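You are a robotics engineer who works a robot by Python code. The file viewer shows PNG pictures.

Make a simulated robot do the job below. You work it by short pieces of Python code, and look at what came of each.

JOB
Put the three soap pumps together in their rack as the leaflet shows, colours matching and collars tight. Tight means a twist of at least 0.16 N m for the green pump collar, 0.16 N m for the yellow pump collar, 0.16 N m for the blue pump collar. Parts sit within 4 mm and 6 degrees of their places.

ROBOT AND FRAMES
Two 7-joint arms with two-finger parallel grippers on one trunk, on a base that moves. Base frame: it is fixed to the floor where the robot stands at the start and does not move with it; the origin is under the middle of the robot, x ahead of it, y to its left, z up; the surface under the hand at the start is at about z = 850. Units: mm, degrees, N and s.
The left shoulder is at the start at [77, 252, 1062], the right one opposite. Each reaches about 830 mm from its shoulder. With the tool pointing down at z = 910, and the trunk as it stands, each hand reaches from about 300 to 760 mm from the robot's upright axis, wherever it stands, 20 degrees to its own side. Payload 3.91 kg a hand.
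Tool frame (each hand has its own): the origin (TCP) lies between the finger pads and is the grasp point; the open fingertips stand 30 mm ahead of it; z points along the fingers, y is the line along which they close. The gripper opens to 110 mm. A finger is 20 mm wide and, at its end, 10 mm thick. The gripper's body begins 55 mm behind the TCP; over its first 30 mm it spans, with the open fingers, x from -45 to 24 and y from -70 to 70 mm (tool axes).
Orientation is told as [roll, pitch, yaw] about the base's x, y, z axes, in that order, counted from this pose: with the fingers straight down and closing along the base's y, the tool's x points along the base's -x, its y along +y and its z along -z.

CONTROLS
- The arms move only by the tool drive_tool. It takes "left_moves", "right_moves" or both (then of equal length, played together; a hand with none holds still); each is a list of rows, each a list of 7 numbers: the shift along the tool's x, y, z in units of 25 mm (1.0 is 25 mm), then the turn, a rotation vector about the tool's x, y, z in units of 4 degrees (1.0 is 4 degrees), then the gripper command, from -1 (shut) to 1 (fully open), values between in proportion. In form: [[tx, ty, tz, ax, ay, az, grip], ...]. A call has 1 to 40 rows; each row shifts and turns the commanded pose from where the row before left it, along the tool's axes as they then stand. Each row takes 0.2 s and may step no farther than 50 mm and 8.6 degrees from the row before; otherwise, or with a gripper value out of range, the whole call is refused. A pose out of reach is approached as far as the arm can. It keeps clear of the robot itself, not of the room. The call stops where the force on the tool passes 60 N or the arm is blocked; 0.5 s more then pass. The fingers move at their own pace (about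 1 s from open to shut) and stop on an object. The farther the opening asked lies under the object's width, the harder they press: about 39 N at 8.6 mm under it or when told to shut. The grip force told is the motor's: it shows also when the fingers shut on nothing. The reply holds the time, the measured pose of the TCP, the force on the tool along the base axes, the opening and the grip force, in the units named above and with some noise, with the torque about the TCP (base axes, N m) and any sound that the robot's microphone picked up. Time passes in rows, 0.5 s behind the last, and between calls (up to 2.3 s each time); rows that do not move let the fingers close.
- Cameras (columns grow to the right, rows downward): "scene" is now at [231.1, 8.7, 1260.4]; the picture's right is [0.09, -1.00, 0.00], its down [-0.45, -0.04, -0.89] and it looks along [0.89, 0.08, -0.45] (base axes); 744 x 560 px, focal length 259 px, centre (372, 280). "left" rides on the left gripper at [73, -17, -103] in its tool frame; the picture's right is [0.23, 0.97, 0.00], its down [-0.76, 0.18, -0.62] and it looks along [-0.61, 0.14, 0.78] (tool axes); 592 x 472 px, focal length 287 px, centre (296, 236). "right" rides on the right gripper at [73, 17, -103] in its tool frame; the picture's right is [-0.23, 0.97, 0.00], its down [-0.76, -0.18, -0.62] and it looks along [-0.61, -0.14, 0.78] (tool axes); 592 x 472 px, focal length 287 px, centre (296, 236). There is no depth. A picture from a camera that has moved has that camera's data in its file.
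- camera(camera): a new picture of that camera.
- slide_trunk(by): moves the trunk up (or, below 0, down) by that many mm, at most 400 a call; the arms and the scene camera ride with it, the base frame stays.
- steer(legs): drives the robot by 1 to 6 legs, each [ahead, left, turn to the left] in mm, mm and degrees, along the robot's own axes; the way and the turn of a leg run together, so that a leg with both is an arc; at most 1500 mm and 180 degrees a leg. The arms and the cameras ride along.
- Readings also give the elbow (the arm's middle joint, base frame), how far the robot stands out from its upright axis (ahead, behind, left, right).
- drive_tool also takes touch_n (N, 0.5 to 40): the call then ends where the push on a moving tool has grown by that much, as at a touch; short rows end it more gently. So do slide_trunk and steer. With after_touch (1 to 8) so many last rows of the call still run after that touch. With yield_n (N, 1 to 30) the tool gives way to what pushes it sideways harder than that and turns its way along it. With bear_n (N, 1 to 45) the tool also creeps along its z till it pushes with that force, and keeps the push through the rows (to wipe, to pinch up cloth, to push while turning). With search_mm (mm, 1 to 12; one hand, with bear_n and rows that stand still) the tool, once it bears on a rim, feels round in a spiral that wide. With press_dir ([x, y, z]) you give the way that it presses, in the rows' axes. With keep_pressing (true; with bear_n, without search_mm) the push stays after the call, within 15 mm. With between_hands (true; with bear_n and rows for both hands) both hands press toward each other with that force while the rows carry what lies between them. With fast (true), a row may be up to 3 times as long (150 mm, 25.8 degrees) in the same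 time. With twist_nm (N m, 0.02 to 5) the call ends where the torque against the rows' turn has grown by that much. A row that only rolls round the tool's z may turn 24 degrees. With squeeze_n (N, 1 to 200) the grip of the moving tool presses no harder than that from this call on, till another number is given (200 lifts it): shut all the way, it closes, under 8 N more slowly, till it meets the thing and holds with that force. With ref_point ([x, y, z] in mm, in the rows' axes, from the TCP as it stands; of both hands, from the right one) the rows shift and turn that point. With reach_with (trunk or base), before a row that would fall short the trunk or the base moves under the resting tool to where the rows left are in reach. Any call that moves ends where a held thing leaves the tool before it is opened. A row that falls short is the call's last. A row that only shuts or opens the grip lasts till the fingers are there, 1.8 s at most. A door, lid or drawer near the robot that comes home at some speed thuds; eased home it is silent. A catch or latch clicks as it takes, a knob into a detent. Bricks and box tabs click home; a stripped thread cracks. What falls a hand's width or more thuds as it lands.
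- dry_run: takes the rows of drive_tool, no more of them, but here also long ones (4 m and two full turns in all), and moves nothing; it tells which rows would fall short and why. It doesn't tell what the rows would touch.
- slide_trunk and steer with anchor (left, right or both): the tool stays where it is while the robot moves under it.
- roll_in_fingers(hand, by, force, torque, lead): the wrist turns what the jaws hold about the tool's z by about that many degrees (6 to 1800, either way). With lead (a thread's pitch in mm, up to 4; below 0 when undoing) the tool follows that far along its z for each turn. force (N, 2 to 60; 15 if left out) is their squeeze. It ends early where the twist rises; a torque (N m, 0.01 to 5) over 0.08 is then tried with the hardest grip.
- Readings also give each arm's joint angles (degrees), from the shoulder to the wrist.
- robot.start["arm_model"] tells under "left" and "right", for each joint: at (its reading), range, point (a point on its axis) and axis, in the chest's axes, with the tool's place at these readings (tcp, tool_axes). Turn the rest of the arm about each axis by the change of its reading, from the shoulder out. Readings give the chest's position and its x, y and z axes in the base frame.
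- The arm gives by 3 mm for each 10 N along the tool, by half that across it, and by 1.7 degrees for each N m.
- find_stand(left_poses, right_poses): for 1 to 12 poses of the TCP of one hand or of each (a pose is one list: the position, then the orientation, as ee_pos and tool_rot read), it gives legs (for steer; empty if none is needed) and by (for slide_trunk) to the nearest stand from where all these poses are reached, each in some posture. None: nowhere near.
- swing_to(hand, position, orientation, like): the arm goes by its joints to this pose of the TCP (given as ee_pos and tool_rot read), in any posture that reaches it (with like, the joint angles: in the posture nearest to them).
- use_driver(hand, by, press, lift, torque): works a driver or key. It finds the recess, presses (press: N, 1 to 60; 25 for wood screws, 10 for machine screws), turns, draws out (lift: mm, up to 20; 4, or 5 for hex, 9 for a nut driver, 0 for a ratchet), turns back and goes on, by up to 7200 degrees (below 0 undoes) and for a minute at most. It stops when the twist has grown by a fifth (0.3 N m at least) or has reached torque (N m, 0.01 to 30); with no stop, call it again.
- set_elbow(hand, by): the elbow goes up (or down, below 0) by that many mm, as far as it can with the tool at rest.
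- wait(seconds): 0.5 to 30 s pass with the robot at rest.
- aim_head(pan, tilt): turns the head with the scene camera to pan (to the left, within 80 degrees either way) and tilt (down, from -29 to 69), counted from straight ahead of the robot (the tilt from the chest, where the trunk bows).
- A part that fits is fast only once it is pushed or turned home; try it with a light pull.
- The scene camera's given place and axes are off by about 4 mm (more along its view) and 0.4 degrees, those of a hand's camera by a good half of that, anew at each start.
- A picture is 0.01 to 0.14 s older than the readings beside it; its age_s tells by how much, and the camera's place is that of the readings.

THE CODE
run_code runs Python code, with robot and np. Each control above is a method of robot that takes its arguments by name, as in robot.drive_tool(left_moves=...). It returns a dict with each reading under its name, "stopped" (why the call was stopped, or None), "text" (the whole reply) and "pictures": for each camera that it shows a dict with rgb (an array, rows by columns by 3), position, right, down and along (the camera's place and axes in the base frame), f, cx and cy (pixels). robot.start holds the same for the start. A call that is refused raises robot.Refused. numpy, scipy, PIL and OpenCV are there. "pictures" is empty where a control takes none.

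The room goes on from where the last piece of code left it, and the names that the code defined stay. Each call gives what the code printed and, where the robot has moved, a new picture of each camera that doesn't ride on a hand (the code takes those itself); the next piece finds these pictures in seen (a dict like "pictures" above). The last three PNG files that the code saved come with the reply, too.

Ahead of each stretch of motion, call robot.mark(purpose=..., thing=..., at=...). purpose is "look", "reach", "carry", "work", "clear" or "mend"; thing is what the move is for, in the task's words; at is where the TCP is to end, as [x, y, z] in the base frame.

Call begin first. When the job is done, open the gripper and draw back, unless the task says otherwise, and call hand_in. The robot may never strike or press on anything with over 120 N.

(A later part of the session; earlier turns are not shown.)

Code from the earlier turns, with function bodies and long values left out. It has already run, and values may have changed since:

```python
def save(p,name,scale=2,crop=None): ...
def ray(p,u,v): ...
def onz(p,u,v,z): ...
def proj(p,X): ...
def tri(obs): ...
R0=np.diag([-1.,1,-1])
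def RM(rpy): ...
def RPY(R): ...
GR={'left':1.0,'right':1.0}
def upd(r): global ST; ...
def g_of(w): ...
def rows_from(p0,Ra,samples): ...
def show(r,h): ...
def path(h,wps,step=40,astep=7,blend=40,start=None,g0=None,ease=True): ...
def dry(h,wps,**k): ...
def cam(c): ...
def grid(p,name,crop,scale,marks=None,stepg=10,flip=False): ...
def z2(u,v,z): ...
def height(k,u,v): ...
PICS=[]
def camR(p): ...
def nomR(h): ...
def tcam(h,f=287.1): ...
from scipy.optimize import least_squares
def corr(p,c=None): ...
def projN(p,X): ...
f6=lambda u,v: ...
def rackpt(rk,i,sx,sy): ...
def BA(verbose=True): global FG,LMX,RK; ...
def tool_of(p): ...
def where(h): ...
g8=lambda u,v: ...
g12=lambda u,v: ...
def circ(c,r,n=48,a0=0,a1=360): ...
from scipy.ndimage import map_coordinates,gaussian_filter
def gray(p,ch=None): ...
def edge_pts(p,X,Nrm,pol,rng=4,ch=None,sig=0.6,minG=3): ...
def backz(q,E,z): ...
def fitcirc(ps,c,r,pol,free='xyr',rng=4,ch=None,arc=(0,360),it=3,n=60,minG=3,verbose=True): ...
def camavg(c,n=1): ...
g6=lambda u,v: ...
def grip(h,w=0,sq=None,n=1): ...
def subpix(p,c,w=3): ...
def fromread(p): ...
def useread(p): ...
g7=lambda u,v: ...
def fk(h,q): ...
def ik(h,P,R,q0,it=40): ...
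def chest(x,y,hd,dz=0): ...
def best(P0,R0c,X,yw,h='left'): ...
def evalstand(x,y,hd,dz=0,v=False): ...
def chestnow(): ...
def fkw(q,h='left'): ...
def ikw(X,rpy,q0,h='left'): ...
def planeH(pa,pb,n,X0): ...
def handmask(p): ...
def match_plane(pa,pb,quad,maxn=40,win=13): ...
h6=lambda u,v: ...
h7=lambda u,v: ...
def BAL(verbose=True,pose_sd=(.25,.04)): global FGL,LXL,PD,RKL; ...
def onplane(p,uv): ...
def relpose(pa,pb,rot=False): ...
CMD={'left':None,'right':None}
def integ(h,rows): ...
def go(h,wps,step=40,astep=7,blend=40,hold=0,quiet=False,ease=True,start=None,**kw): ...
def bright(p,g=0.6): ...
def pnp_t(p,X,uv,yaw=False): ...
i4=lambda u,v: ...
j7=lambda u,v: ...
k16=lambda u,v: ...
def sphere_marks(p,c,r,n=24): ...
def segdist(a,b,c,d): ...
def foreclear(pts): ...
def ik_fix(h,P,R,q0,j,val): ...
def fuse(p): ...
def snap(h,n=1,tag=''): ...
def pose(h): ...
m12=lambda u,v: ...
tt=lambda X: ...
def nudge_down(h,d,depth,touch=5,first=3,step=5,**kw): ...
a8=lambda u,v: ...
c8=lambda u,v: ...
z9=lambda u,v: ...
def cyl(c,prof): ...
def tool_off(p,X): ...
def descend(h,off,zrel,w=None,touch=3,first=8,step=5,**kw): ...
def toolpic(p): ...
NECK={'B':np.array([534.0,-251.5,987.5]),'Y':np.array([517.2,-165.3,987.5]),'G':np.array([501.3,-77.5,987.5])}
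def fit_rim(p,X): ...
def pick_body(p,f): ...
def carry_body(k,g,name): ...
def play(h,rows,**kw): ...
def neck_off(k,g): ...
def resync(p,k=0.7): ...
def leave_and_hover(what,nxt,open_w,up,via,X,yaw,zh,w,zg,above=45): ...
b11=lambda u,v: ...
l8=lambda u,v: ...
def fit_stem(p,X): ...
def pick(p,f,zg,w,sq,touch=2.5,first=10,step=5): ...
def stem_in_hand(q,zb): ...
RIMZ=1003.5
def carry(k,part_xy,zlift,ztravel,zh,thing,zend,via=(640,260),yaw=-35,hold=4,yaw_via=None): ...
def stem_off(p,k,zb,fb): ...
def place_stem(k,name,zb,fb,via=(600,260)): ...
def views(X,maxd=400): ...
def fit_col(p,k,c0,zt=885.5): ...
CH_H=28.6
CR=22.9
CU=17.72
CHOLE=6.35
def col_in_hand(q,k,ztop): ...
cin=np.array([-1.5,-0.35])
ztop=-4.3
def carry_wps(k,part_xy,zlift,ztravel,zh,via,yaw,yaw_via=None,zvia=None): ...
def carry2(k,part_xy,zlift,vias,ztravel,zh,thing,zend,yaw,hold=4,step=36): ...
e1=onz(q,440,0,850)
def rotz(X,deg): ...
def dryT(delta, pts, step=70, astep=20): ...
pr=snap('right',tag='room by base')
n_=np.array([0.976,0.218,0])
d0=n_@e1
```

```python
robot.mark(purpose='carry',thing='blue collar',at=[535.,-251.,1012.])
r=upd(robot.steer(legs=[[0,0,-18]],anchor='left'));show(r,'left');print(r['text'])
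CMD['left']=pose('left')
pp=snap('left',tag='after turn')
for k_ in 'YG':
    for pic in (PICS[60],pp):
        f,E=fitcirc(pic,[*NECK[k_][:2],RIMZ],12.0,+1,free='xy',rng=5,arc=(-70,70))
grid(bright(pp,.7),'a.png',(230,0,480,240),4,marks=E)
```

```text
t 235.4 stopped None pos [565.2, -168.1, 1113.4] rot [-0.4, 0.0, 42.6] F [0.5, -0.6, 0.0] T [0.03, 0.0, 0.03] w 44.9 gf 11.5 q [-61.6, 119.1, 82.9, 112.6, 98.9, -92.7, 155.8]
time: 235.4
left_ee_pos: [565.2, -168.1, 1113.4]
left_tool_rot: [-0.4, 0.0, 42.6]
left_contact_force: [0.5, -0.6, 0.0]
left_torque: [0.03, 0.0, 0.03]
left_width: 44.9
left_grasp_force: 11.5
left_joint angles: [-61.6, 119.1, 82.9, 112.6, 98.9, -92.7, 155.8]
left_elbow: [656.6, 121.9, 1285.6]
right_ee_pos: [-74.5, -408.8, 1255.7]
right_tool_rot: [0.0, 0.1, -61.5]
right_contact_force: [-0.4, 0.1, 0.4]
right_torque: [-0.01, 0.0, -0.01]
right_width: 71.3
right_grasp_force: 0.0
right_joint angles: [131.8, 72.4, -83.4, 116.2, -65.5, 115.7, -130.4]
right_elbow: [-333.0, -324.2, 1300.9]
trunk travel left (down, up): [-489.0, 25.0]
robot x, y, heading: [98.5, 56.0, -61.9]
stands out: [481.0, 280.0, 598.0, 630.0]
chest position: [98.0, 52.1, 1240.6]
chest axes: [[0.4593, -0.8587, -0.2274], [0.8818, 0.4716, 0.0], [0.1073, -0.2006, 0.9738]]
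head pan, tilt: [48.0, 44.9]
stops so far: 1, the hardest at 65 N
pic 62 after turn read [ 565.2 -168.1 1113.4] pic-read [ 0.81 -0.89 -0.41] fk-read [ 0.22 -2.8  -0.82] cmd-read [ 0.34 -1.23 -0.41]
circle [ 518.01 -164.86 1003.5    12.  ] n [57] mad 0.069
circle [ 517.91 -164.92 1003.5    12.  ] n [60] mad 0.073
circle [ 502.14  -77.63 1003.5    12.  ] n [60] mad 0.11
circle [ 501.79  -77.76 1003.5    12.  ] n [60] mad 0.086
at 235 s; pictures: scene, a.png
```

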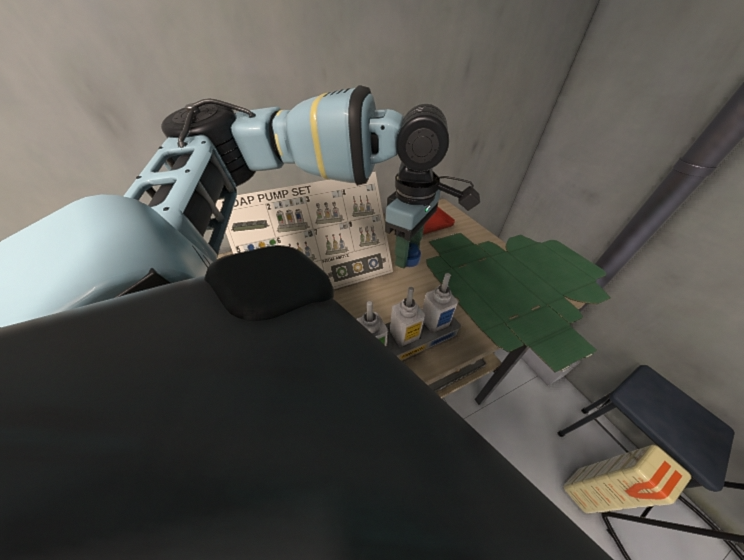

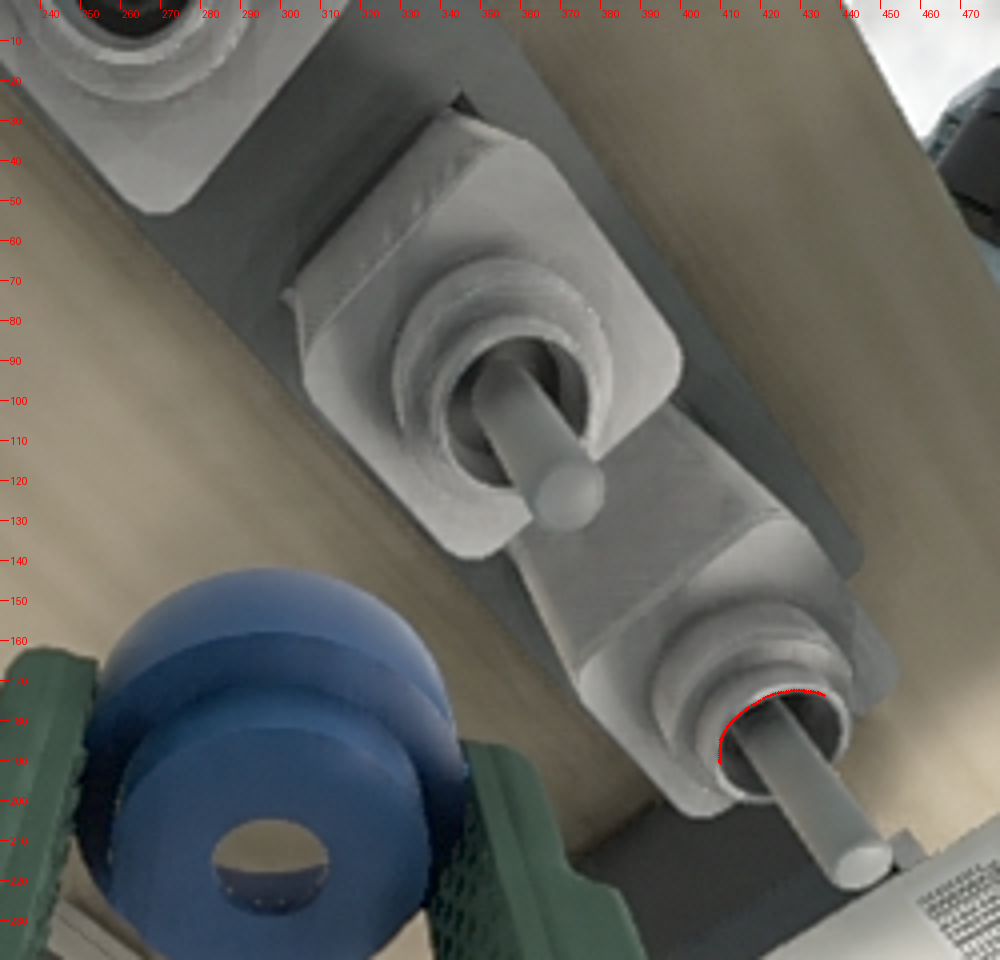

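```python
Rg=RM([0,0,43]);N=NECK['B']+[0.7,0.3,0]-Rg@R0@[cin[0],cin[1],0]
wps=[([N[0],N[1],1113],Rg),([N[0],N[1],1060],None)]
d=dry('left',wps+[([N[0],N[1],1006],None)],step=26,astep=7.5,blend=26,start=CMD['left'])
if 'every row' in d['text']:
    r=go('left',wps,step=26,astep=7.5,blend=26,start=CMD['left'],hold=3)
    p=snap('left',tag='blue collar over stem')
    grid(bright(p,.6),'a.png',(230,100,370,260),7)
```

```text
9 every row is in reach
t 237.5 stopped None pos [536.4, -250.6, 1059.8] rot [-0.2, 0.1, 43.0] F [0.3, -0.3, -0.1] T [0.01, -0.02, -0.01] w 44.9 gf 11.6 q [-54.0, 137.0, 61.4, 101.1, 104.0, -74.8, 157.0]
pic 63 blue collar over stem read [ 536.4 -250.6 1059.8] pic-read [-0.09 -0.7   0.16] fk-read [-0.2   1.2   1.19] cmd-read [-0.64  0.18  0.2 ]
at 238 s; pictures: scene, a.png
```

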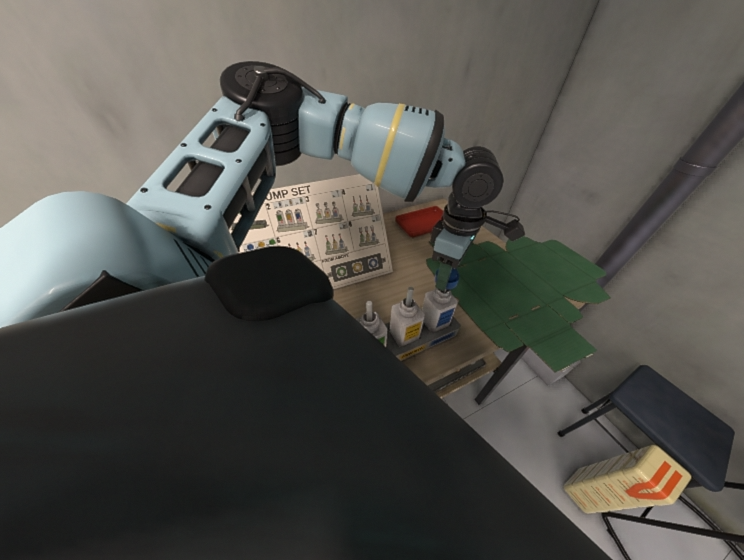

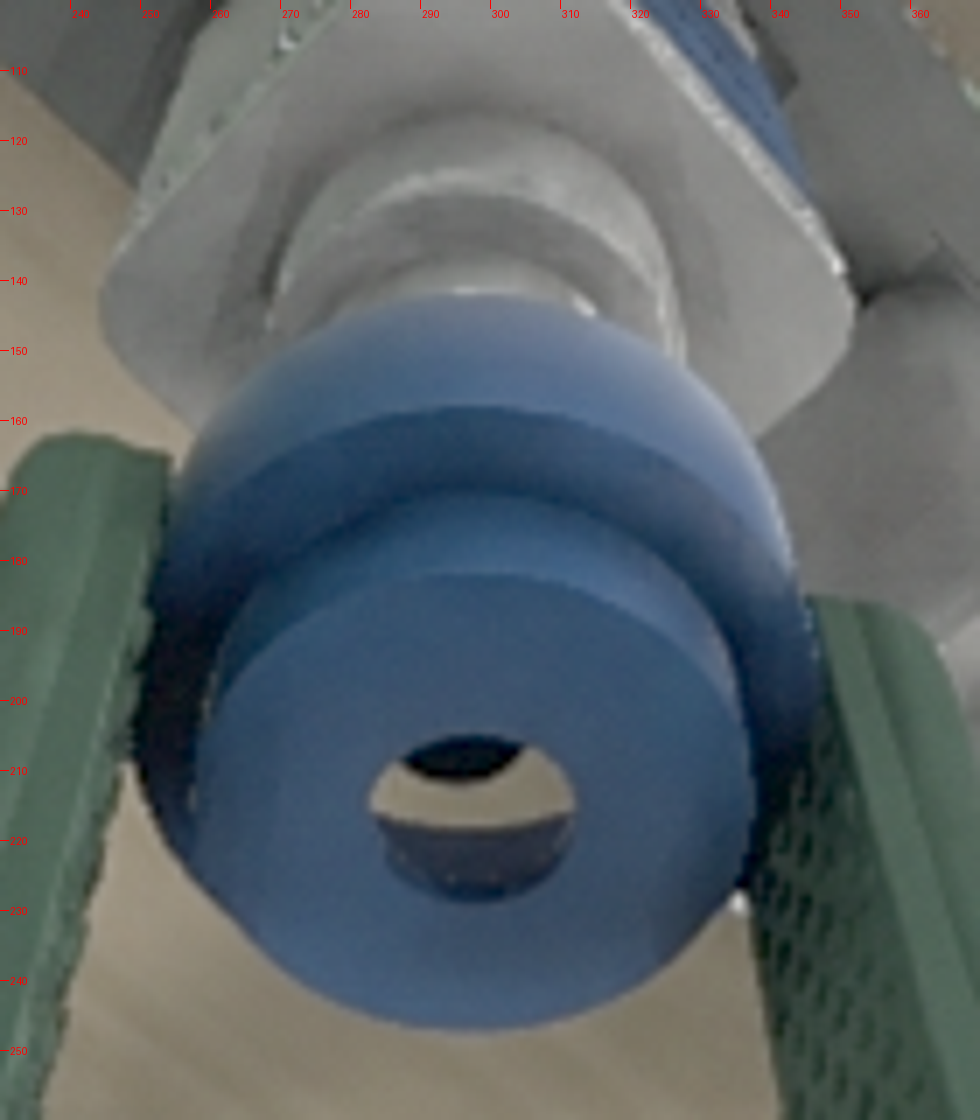

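```python
# stem top height from the in-hand pictures
for i in (48,52,56):
    tp=toolpic(PICS[i])
    f,E=fitcirc(tp,[-0.6,-0.3,-8.5],5.45,+1,free='xy',rng=4,arc=(130,230))
    print(i,PICS[i]['tcp'][2])
for i in (46,50,54):
    tp=toolpic(PICS[i])
    f,E=fitcirc(tp,[-0.6,-0.3,-72.5],10.95,0,free='xy',rng=3,arc=(-115,115))
grid(bright(PICS[56],.7),'b.png',(270,190,330,240),14)
STZ=1043.5
def collar_off(p,k,cin,ztop):
    tp=toolpic(p);zt=p['tcp'][2]
    fs,Es=fitcirc(tp,[cin[0],cin[1],STZ-zt],5.45,+1,free='xy',rng=4,arc=(140,220))
    fs,Es=fitcirc(tp,fs[:3],5.45,+1,free='xy',rng=1.5,arc=(140,220))
    fn,En=fitcirc(tp,[cin[0],cin[1],992.5-zt],18.4,0,free='xy',rng=3,arc=(-85,85))
    fh,Eh=fitcirc(tp,[cin[0],cin[1],ztop],CHOLE,0,free='xy',rng=2,arc=(-100,100))
    grid(bright(p,.6),'a.png',(230,100,370,260),7,marks=Es+En+Eh)
    return fs,fn,fh
fs,fn,fh=collar_off(p,'B',cin,ztop)
```

```text
circle [ 1.64 -0.34 -8.5   5.45] n [55] mad 0.035
48 1051.2756903211002
circle [ 1.05 -0.52 -8.5   5.45] n [57] mad 0.057
52 1052.663757185861
circle [-0.28 -0.41 -8.5   5.45] n [53] mad 0.055
56 1051.0075024615098
circle [  0.12  -0.61 -72.5   10.95] n [56] mad 0.134
circle [  0.09  -0.36 -72.5   10.95] n [55] mad 0.222
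circle [ -1.53  -0.35 -72.5   10.95] n [48] mad 0.179
circle [ -1.16  -1.35 -16.75   5.45] n [60] mad 0.018
circle [ -1.16  -1.35 -16.75   5.45] n [60] mad 0.018
circle [ -1.8   -0.91 -67.75  18.4 ] n [48] mad 0.161
circle [-1.7  -0.33 -4.3   6.35] n [58] mad 0.115
at 238 s; pictures: b.png, a.png
```

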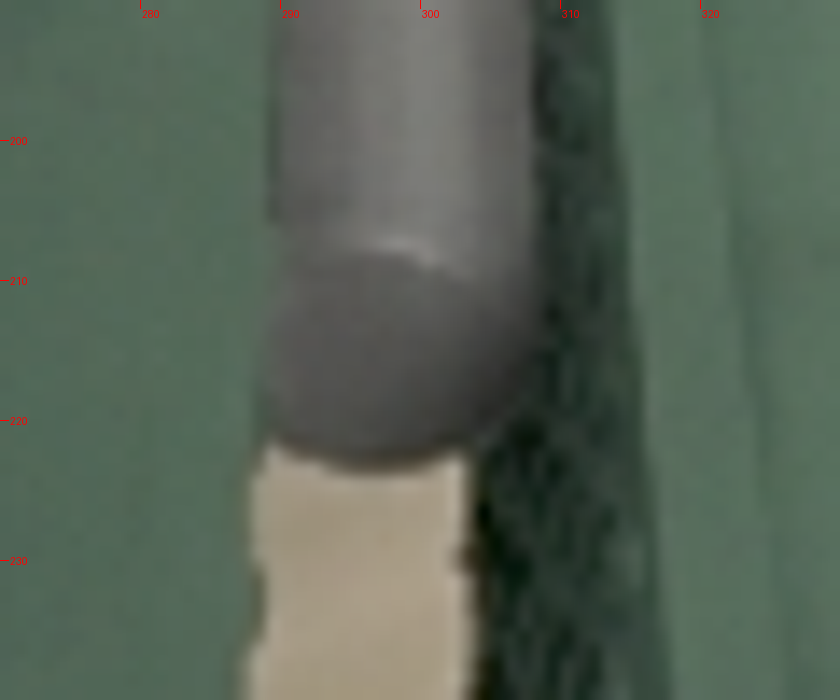

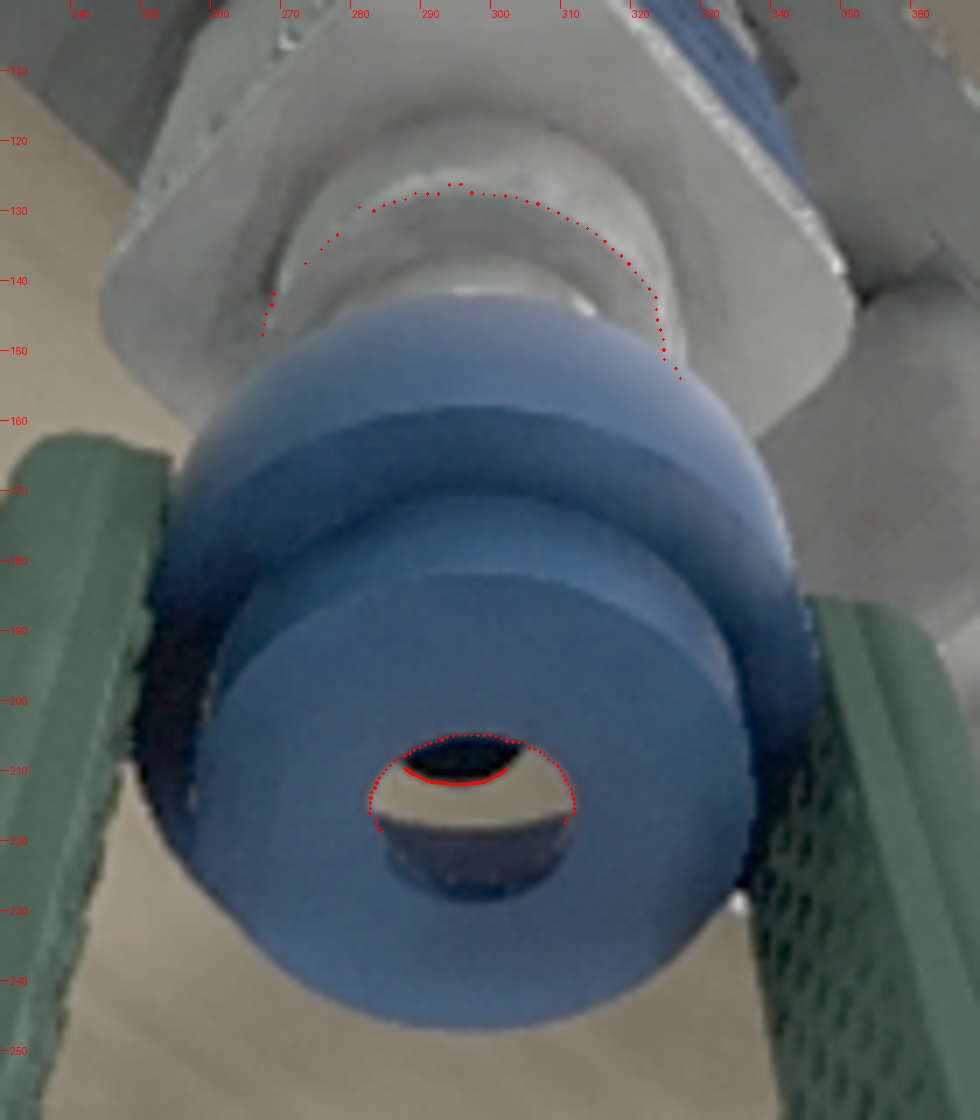

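```python
STZ=1045.0
off=p['Rt']@R0@np.array([-0.35,-0.9,0])
r=descend('left',off,54,touch=3,first=4,step=4)
q=snap('left',tag='blue collar on neck');grid(bright(q,.6),'a.png',(220,110,380,290),6);print(q['tcp'],'collar top',q['tcp'][2]+ztop);print(r['text'])
```

```text
t 240.8 stopped stopped in row 14 (left hand): the force on the tool changed by as much as was asked; the commanded pose now lies on the row's line, as far along as the tool got pos [534.5, -249.3, 1020.4] rot [-0.1, 0.1, 43.0] F [-0.3, 0.3, -0.3] T [0.04, 0.05, -0.02] w 44.9 gf 11.4 q [-56.0, 138.5, 57.1, 100.9, 102.2, -69.1, 157.6]
pic 64 blue collar on neck read [ 534.5 -249.3 1020.4] pic-read [ 1.61 -2.39 -0.78] fk-read [ 0.88 -1.79 -0.42] cmd-read [ 1.62 -2.02 -0.4 ]
[ 535.33 -250.69 1020.  ] collar top 1015.7026836954809
time: 240.8
left_ee_pos: [534.5, -249.3, 1020.4]
left_tool_rot: [-0.1, 0.1, 43.0]
left_contact_force: [-0.3, 0.3, -0.3]
left_torque: [0.04, 0.05, -0.02]
left_width: 44.9
left_grasp_force: 11.4
left_joint angles: [-56.0, 138.5, 57.1, 100.9, 102.2, -69.1, 157.6]
left_elbow: [624.5, 25.0, 1312.1]
right_ee_pos: [-74.5, -408.8, 1255.7]
right_tool_rot: [0.0, 0.1, -61.5]
right_contact_force: [0.3, 0.6, 0.4]
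right_torque: [0.0, 0.03, 0.01]
right_width: 71.3
right_grasp_force: 0.0
right_joint angles: [132.2, 72.4, -83.2, 116.2, -65.3, 116.0, -130.2]
right_elbow: [-332.3, -328.3, 1301.2]
left joints allow a turn about the tool's z of: [330.0, -20.0]
trunk travel left (down, up): [-488.0, 26.0]
robot x, y, heading: [98.5, 56.0, -61.9]
stands out: [539.0, 280.0, 533.0, 630.0]
chest position: [99.2, 52.0, 1240.3]
chest axes: [[0.4586, -0.8577, -0.2326], [0.8818, 0.4715, 0.0], [0.1097, -0.2051, 0.9726]]
head pan, tilt: [48.0, 44.9]
stops so far: 1, the hardest at 65 N
stopped in row 14 (left hand): the force on the tool changed by as much as was asked; the commanded pose now lies on the row's line, as far along as the tool got
at 241 s; pictures: scene, a.png
```

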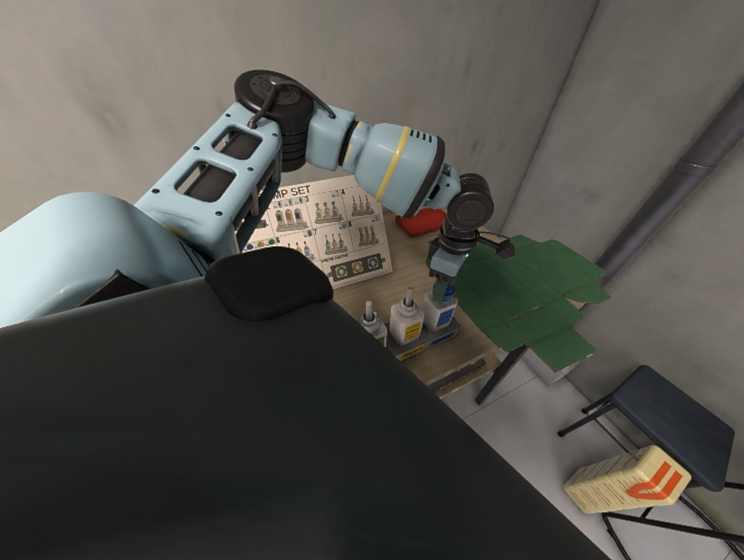

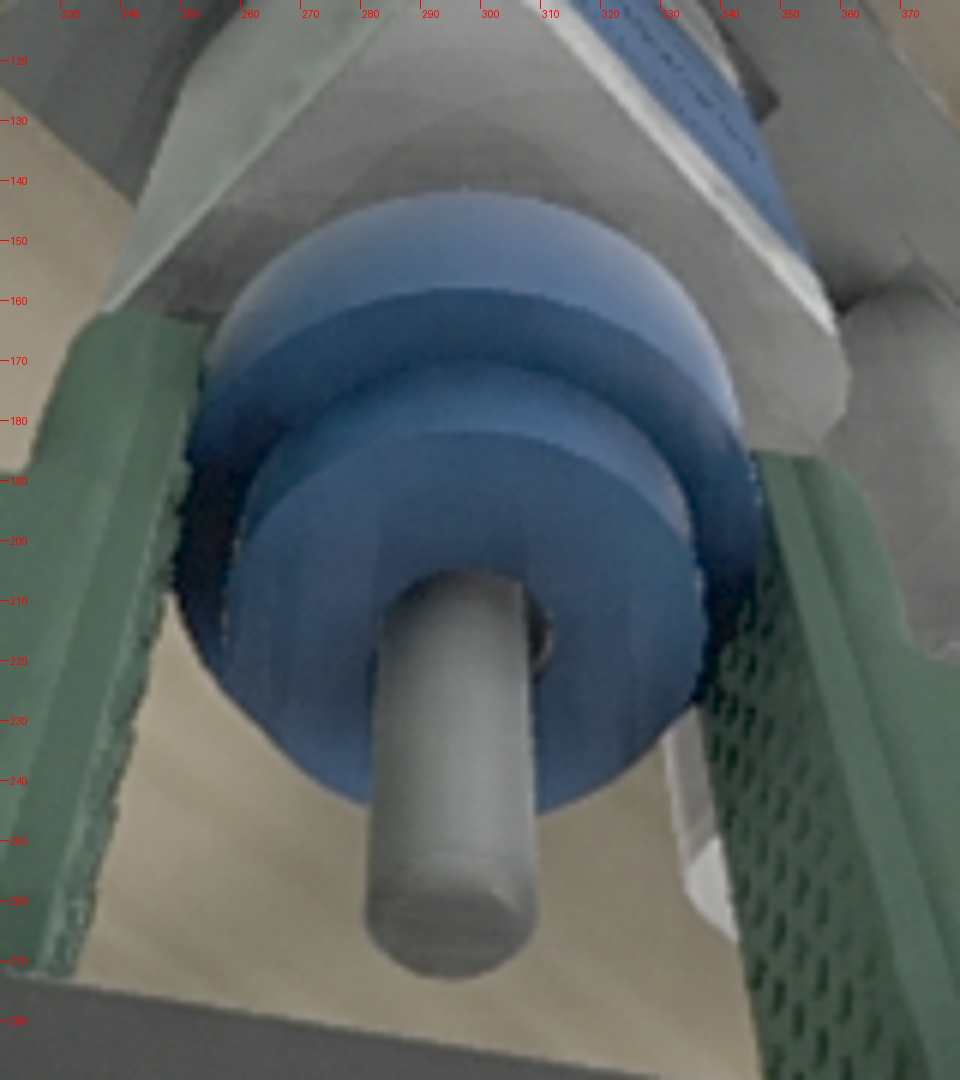

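```python
resync(q,.5)
robot.mark(purpose='work',thing='blue collar',at=[float(q['tcp'][0]),float(q['tcp'][1]),1011.])
def roll_rows(total,per,g,ease=True):
    n=int(np.ceil(abs(total)/per))+(1 if ease else 0);w=np.ones(n)
    if ease and n>2: w[0]=.5;w[-1]=.5
    return [[0,0,0,0,0,float(total*x/w.sum()/4),g] for x in w]
refp=[-cin[0],cin[1],0.]
r=upd(robot.drive_tool(left_moves=[[0,0,0,0,0,0,-1]]+roll_rows(310,18,-1),bear_n=4,twist_nm=0.12,ref_point=[float(x) for x in refp]));show(r,'left');print(r['text'][-600:])
q2=snap('left',tag='blue collar stroke 1');grid(bright(q2,.6),'a.png',(220,110,380,290),6);print(q2['tcp'],'collar top',q2['tcp'][2]+ztop)
```

```text
t 245.2 stopped None pos [534.4, -250.8, 1015.0] rot [0.0, 0.0, 92.9] F [0.9, -0.2, 2.2] T [-0.07, -0.02, 0.06] w 44.9 gf 11.3 q [-60.2, 136.9, 62.6, 100.9, 99.1, -72.2, -151.7]
contact_force: [0.5, -0.3, 0.6]
right_torque: [0.02, -0.02, 0.02]
right_width: 71.3
right_grasp_force: 0.0
right_joint angles: [132.2, 72.4, -83.2, 116.2, -65.3, 116.0, -130.2]
right_elbow: [-332.3, -328.3, 1301.2]
left joints allow a turn about the tool's z of: [20.0, -330.0]
trunk travel left (down, up): [-488.0, 26.0]
robot x, y, heading: [98.5, 56.0, -61.9]
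stands out: [576.0, 280.0, 538.0, 630.0]
chest position: [99.1, 52.1, 1240.3]
chest axes: [[0.4587, -0.8577, -0.2324], [0.8818, 0.4716, 0.0001], [0.1095, -0.205, 0.9726]]
head pan, tilt: [48.0, 44.9]
stops so far: 1, the hardest at 65 N
pic 65 blue collar stroke 1 read [ 534.4 -250.8 1015. ] pic-read [-0.31  0.77 -0.14] fk-read [ 0.17 -0.26  2.  ] cmd-read [ 1.32 -0.21  5.  ]
[ 534.35 -250.63 1015.62] collar top 1011.3212498641525
at 245 s; pictures: scene, a.png
```

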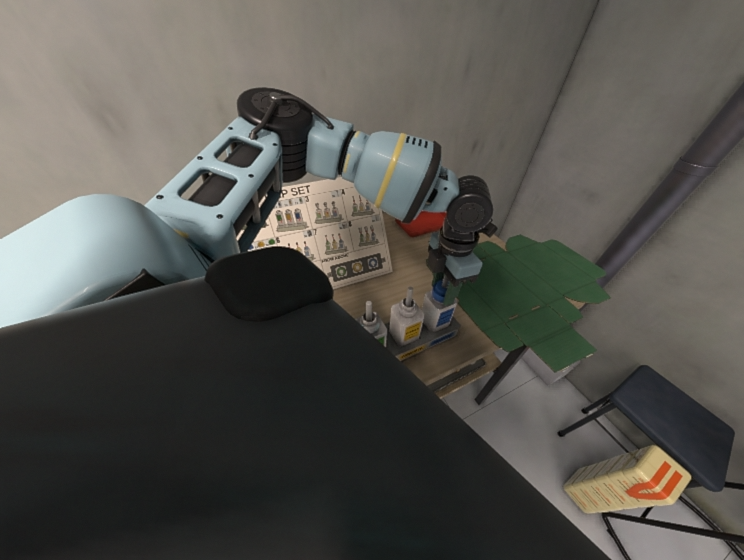

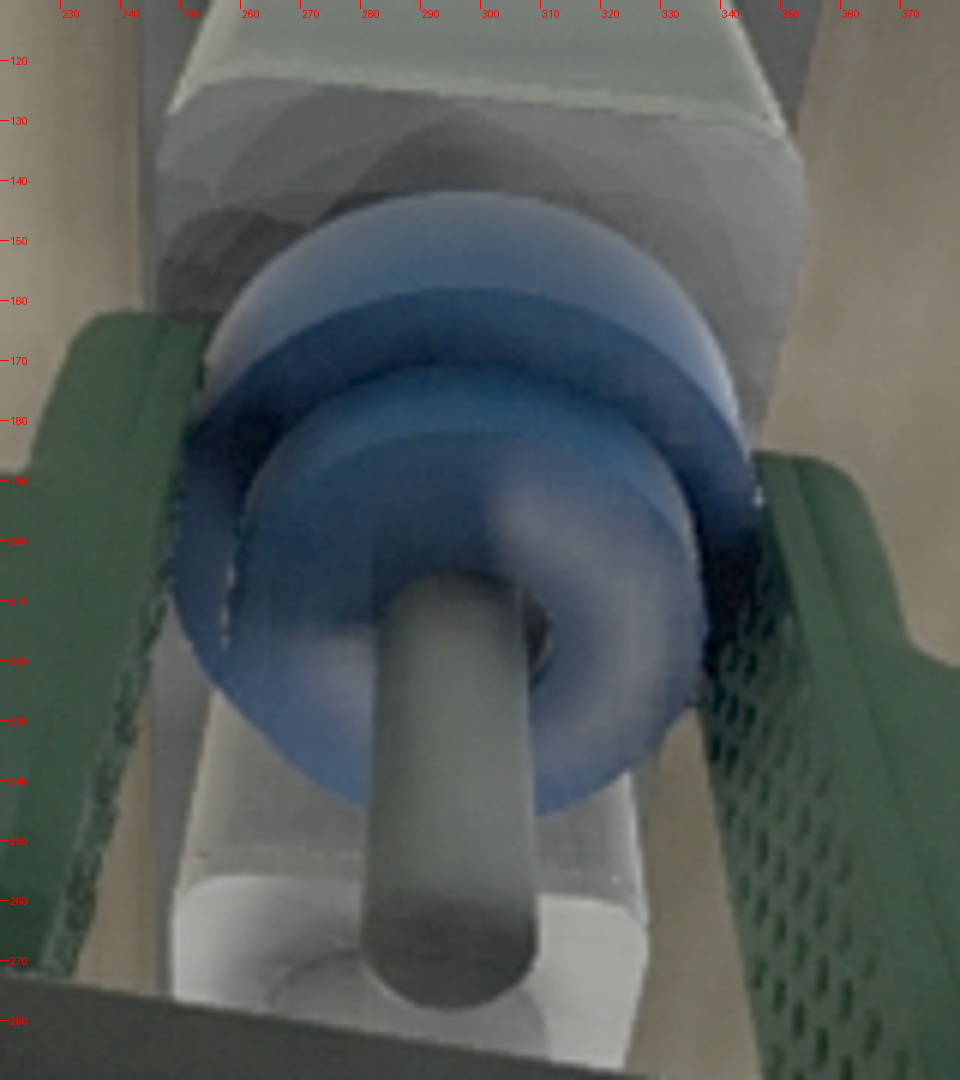

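```python
def stem_z(p):
    tp=toolpic(p);f,E=fitcirc(tp,[-1.5,-.8,STZ-p['tcp'][2]],5.45,0,free='xy',rng=4,arc=(100,260),verbose=False)
    f2,E=fitcirc(tp,[f[0],f[1],f[2]],5.45,0,free='xy',rng=1.5,arc=(100,260),verbose=False)
    ft,Et=fitcirc(tp,[-1,-.4,-4.3],CU,0,free='xy',rng=3,arc=(-100,100),verbose=False)
    c=np.array(corr(tp)['position']);z=f2[2]+(ft[0]-f2[0])*(c[2]-f2[2])/(c[0]-f2[0])
    return z,ft
print(stem_z(q),stem_z(q2))
def rewind(total,dx=0.,w=56,sq=14):
    g=g_of(w)
    rows=[[0,0,0,0,0,0,g]]+([[dx/25,0,0,0,0,0,g]] if dx else [])+roll_rows(-total,23.5,g)+[[0,0,0,0,0,0,-1]]
    r=upd(robot.drive_tool(left_moves=rows,squeeze_n=sq));GR['left']=-1;show(r,'left');return r
r=rewind(310,dx=1.4)
q3=snap('left',tag='blue collar regrip');print(stem_z(q3))
r=upd(robot.drive_tool(left_moves=roll_rows(310,16,-1),bear_n=3,twist_nm=0.12));show(r,'left')
q2=snap('left',tag='blue collar stroke 2');grid(bright(q2,.6),'a.png',(220,110,380,290),6);print(q2['tcp'],stem_z(q2));print([l for l in r['text'].split('\n') if not l.startswith('right')])
```

```text
(np.float64(24.421027190382645), array([-1.29, -0.46, -4.3 , 17.72])) (np.float64(30.257858844048553), array([-1.35, -0.29, -4.3 , 17.72]))
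t 250.4 stopped None pos [533.7, -251.4, 1014.1] rot [0.2, -0.2, 43.2] F [-0.3, -0.5, 0.2] T [-0.03, -0.03, -0.01] w 47.0 gf 11.2 q [-48.7, 144.8, 43.5, 99.8, 111.0, -59.5, 154.3]
pic 66 blue collar regrip read [ 533.7 -251.4 1014.1] pic-read [ 2.11 -1.71 -0.51] fk-read [ 2.04 -0.69  1.45] cmd-read [2.02 0.39 5.9 ]
(np.float64(30.64107054159943), array([-1.68, -0.79, -4.3 , 17.72]))
t 255.1 stopped None pos [534.2, -252.9, 1009.5] rot [0.0, -0.1, 93.0] F [0.5, 0.2, 3.7] T [0.0, -0.02, 0.03] w 47.0 gf 11.0 q [-59.5, 138.5, 59.4, 99.8, 100.4, -69.8, -152.2]
pic 67 blue collar stroke 2 read [ 534.2 -252.9 1009.5] pic-read [ 0.12  0.31 -0.43] fk-read [0.87 0.5  2.01] cmd-read [ 1.52  1.89 10.5 ]
[ 534.53 -252.63 1010.02] (np.float64(30.818839905242967), array([-2.06, -0.69, -4.3 , 17.72]))
['time: 255.1', 'left_ee_pos: [534.2, -252.9, 1009.5]', 'left_tool_rot: [0.0, -0.1, 93.0]', 'left_contact_force: [0.5, 0.2, 3.7]', 'left_torque: [0.0, -0.02, 0.03]', 'left_width: 47.0', 'left_grasp_force: 11.0', 'left_joint angles: [-59.5, 138.5, 59.4, 99.8, 100.4, -69.8, -152.2]', 'left_elbow: [632.5, 22.0, 1304.0]', "left joints allow a turn about the tool's z of: [20.0, -330.0]", 'trunk travel left (down, up): [-488.0, 26.0]', 'robot x, y, heading: [98.5, 56.0, -61.9]', 'stands out: [578.0, 280.0, 533.0, 630.0]', 'chest position: [99.0, 54.1, 1242.2]', 'chest axes: [[0.4595, -0.8592, -0.225], [0.8818, 0.4716, 0.0], [0.1061, -0.1984, 0.9744]]', 'head pan, tilt: [48.0, 44.9]', 'stops so far: 1, the hardest at 65 N']
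at 255 s; pictures: scene, a.png
```

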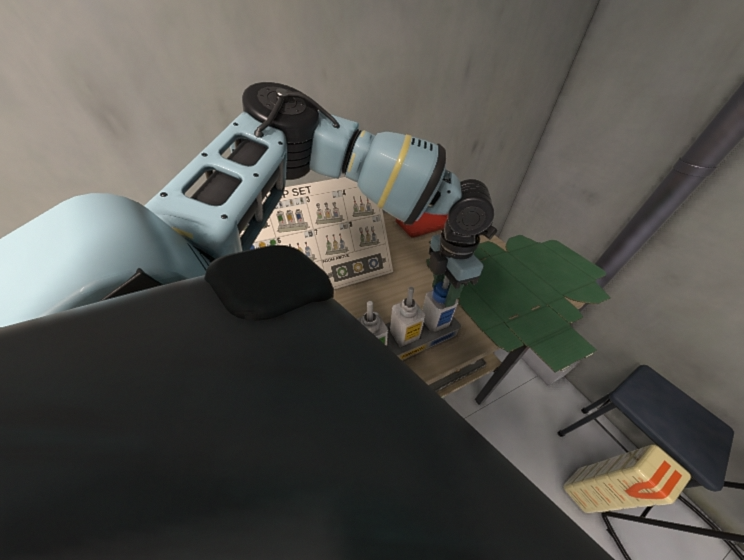

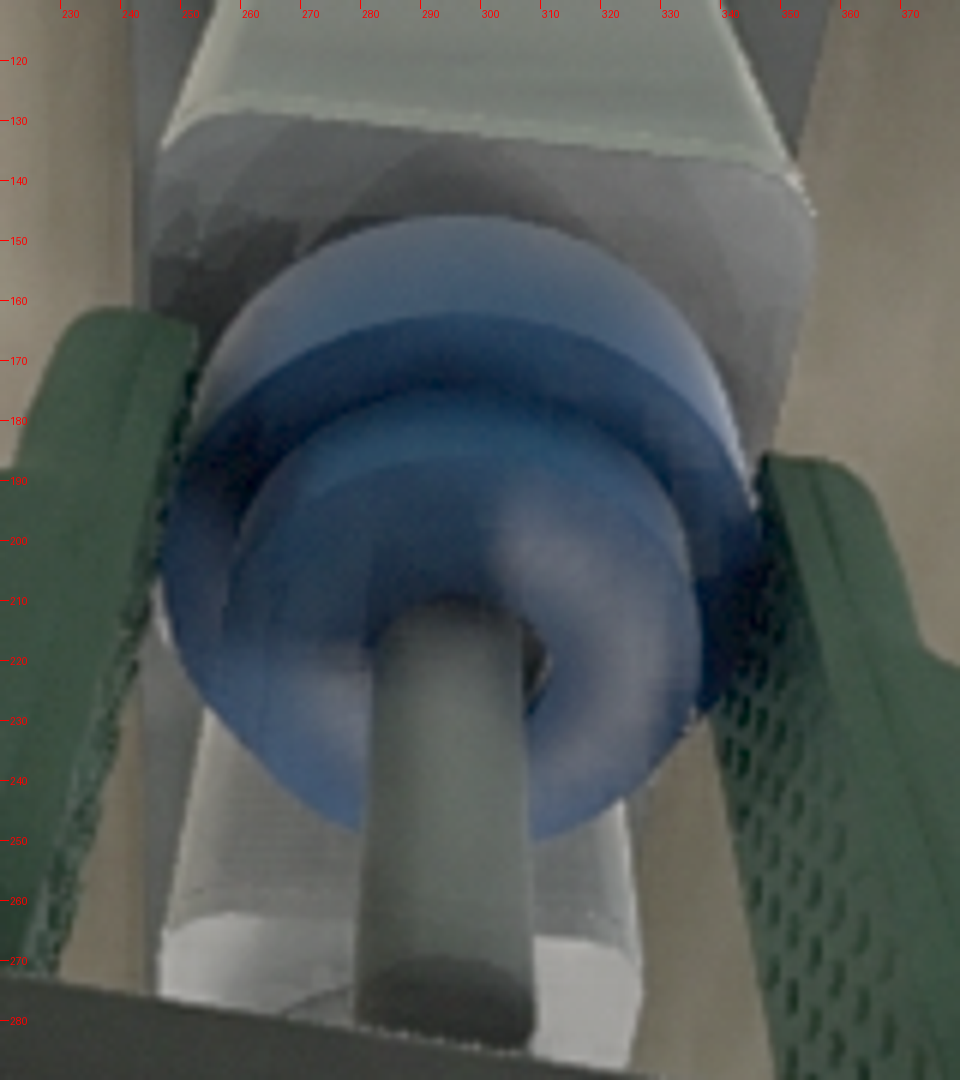

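```python
r=rewind(230)
T0=np.array(r['left_torque'])
r=upd(robot.drive_tool(left_moves=roll_rows(230,11,-1),bear_n=3,twist_nm=0.12));show(r,'left')
q2=snap('left',tag='blue collar stroke 3');grid(bright(q2,.6),'a.png',(220,110,380,290),6);print(q2['tcp']);print([l for l in r['text'].split('\n') if not l.startswith('right')])
```

```text
t 259.2 stopped None pos [535.9, -253.0, 1010.5] rot [0.2, 0.0, -36.8] F [0.1, -0.1, -0.9] T [0.0, -0.01, 0.02] w 45.1 gf 11.3 q [-49.7, 144.1, 44.9, 100.0, 109.3, -60.2, 75.1]
t 264.1 stopped None pos [535.5, -250.5, 1009.7] rot [0.3, -0.4, 92.9] F [-1.9, -0.1, 2.6] T [0.01, 0.12, 0.07] w 45.0 gf 11.4 q [-58.5, 138.7, 57.9, 99.8, 101.4, -68.8, -152.9]
pic 68 blue collar stroke 3 read [ 535.5 -250.5 1009.7] pic-read [-0.54 -1.44 -1.8 ] fk-read [-0.52 -1.17 -0.07] cmd-read [ 0.22 -0.51 10.3 ]
[ 535.15 -251.37 1009.08]
['time: 264.1', 'left_ee_pos: [535.5, -250.5, 1009.7]', 'left_tool_rot: [0.3, -0.4, 92.9]', 'left_contact_force: [-1.9, -0.1, 2.6]', 'left_torque: [0.01, 0.12, 0.07]', 'left_width: 45.0', 'left_grasp_force: 11.4', 'left_joint angles: [-58.5, 138.7, 57.9, 99.8, 101.4, -68.8, -152.9]', 'left_elbow: [628.4, 24.6, 1305.6]', "left joints allow a turn about the tool's z of: [20.0, -330.0]", 'trunk travel left (down, up): [-488.0, 26.0]', 'robot x, y, heading: [98.5, 56.0, -61.9]', 'stands out: [578.0, 280.0, 532.0, 630.0]', 'chest position: [98.3, 53.4, 1241.6]', 'chest axes: [[0.4592, -0.8587, -0.2274], [0.8818, 0.4716, 0.0002], [0.1071, -0.2006, 0.9738]]', 'head pan, tilt: [48.0, 44.9]', 'stops so far: 1, the hardest at 65 N']
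at 264 s; pictures: scene, a.png
```

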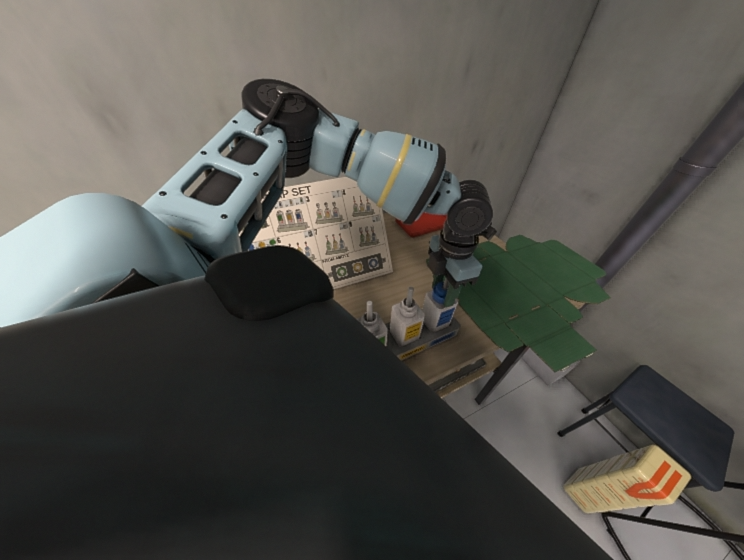

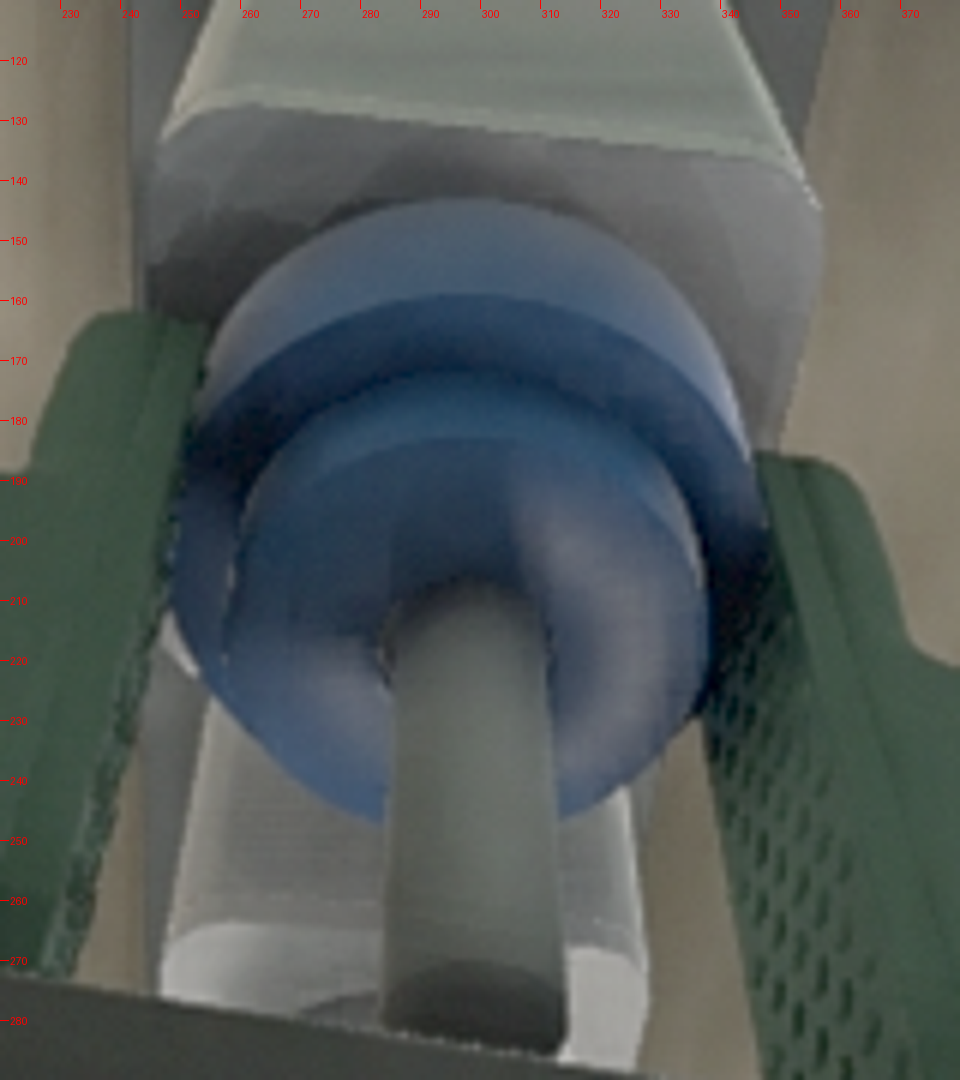

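```python
def collar_fit(p,verbose=False):
    tp=toolpic(p)
    best=None
    ft,Et=fitcirc(tp,[-1,-.4,-4],CU,0,free='xy',rng=5,arc=(-70,70),verbose=False)
    fb1,Eb=fitcirc(tp,[ft[0],ft[1],-4-CH_H],CR,0,free='xy',rng=4,arc=(-55,55),verbose=False)
    f3,E3=fitcirc(tp,[ft[0],ft[1],-4],CU,0,free='xy',rng=5,arc=(125,152),verbose=False)
    f4,E4=fitcirc(tp,[ft[0],ft[1],-4],CU,0,free='xy',rng=5,arc=(208,235),verbose=False)
    q=corr(tp)
    def res(x):
        o=[]
        for E,dz,r in [(Et[0],0,CU),(Eb[0],-CH_H,CR),(E3[0],0,CU),(E4[0],0,CU)]:
            if len(E): o.append(np.linalg.norm(backz(q,E,x[2]+dz)[:,:2]-x[:2],axis=1)-r)
        return np.concatenate(o)
    o=least_squares(res,[ft[0],ft[1],-4],loss='cauchy',f_scale=.2)
    return o.x,Et+Eb+E3+E4
for i in (65,67,68):
    pp=PICS[i];x,E=collar_fit(pp)
    g=gaussian_filter(gray(pp,None),.8);vs=[]
    for u in (270,280,315,325):
        col=np.diff(g[115:140,u]);j=np.argmin(col);vs.append(115+j+.5+0.5*(col[j-1]-col[j+1])/(col[j-1]-2*col[j]+col[j+1]))
    q_=corr(toolpic(pp));zs=[]
    for u,v in zip((270,280,315,325),vs):
        o,d=ray(q_,u,v+.5);nn=np.array([np.cos(np.radians(7.9)),np.sin(np.radians(7.9)),0]);t=(nn@x-26-nn@o)/(nn@d);zs.append((o+t*d)[2])
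    print(i,x,'collar top world',pp['tcp'][2]+x[2],np.round(vs,1),'top over shoulder',x[2]-np.mean(zs))
grid(bright(pp,.6),'a.png',(220,110,380,290),6,marks=E)
```

```text
65 [-2.1  -0.52 -3.76] collar top world 1011.86089540583 [122.6 123.8 127.2 128.3] top over shoulder 41.33148257661423
67 [-0.87 -0.52 -1.99] collar top world 1008.0318027409941 [128.8 129.7 133.5 134.4] top over shoulder 37.79916725418562
68 [-1.95 -0.47 -2.55] collar top world 1006.5307037770655 [127.7 128.7 132.5 133.5] top over shoulder 35.53420397098692
at 264 s; pictures: a.png
```

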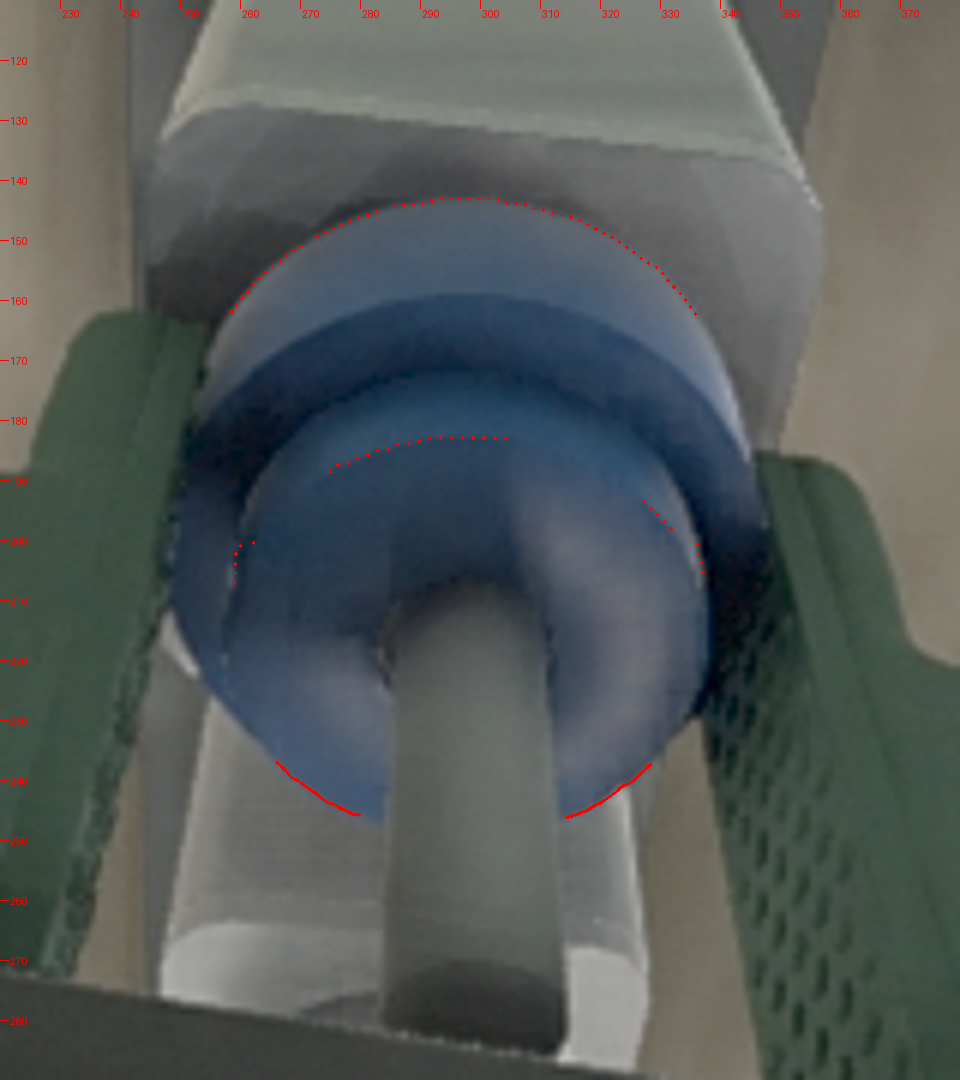

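```python
r=rewind(180,sq=20)
T0=np.array(r['left_torque'])
r=upd(robot.drive_tool(left_moves=roll_rows(180,9,-1),bear_n=2,twist_nm=0.14));show(r,'left')
q2=snap('left',tag='blue collar stroke 4');grid(bright(q2,.6),'a.png',(220,110,380,290),6);print(q2['tcp'],collar_fit(q2)[0]);print([l for l in r['text'].split('\n') if not l.startswith('right')])
```

```text
t 267.8 stopped None pos [534.4, -253.4, 1007.4] rot [-0.2, -0.1, -87.0] F [0.0, 0.3, -0.1] T [-0.04, 0.03, 0.03] w 44.9 gf 19.4 q [-51.2, 142.8, 47.2, 100.2, 107.5, -61.4, 25.7]
t 269.5 stopped stopped in row 7 (left hand): the torque grew by the amount asked; the commanded pose is now the measured one pos [534.2, -253.5, 1007.2] rot [-0.4, -0.3, -125.8] F [-0.6, -0.1, 0.3] T [-0.04, 0.0, 0.01] w 44.9 gf 19.2 q [-53.0, 141.5, 50.0, 100.1, 106.0, -63.3, -12.8]
pic 69 blue collar stroke 4 read [ 534.2 -253.5 1007.2] pic-read [-0.03  0.83  0.05] fk-read [0.53 0.38 1.33] cmd-read [ 1.52  2.49 12.8 ]
[ 534.36 -253.1  1007.66] [-1.77 -0.49 -2.31]
['time: 269.5', 'left_ee_pos: [534.2, -253.5, 1007.2]', 'left_tool_rot: [-0.4, -0.3, -125.8]', 'left_contact_force: [-0.6, -0.1, 0.3]', 'left_torque: [-0.04, 0.0, 0.01]', 'left_width: 44.9', 'left_grasp_force: 19.2', 'left_joint angles: [-53.0, 141.5, 50.0, 100.1, 106.0, -63.3, -12.8]', 'left_elbow: [620.7, 18.6, 1326.8]', "left joints allow a turn about the tool's z of: [160.0, -180.0]", 'trunk travel left (down, up): [-489.0, 26.0]', 'robot x, y, heading: [98.5, 56.0, -61.9]', 'stands out: [541.0, 280.0, 522.0, 630.0]', 'chest position: [99.2, 52.1, 1240.3]', 'chest axes: [[0.4589, -0.8581, -0.2306], [0.8818, 0.4716, 0.0001], [0.1087, -0.2034, 0.973]]', 'head pan, tilt: [48.0, 44.9]', 'stops so far: 1, the hardest at 65 N', 'stopped in row 7 (left hand): the torque grew by the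 amount asked; the commanded pose is now the measured one']
at 269 s; pictures: scene, a.png
```

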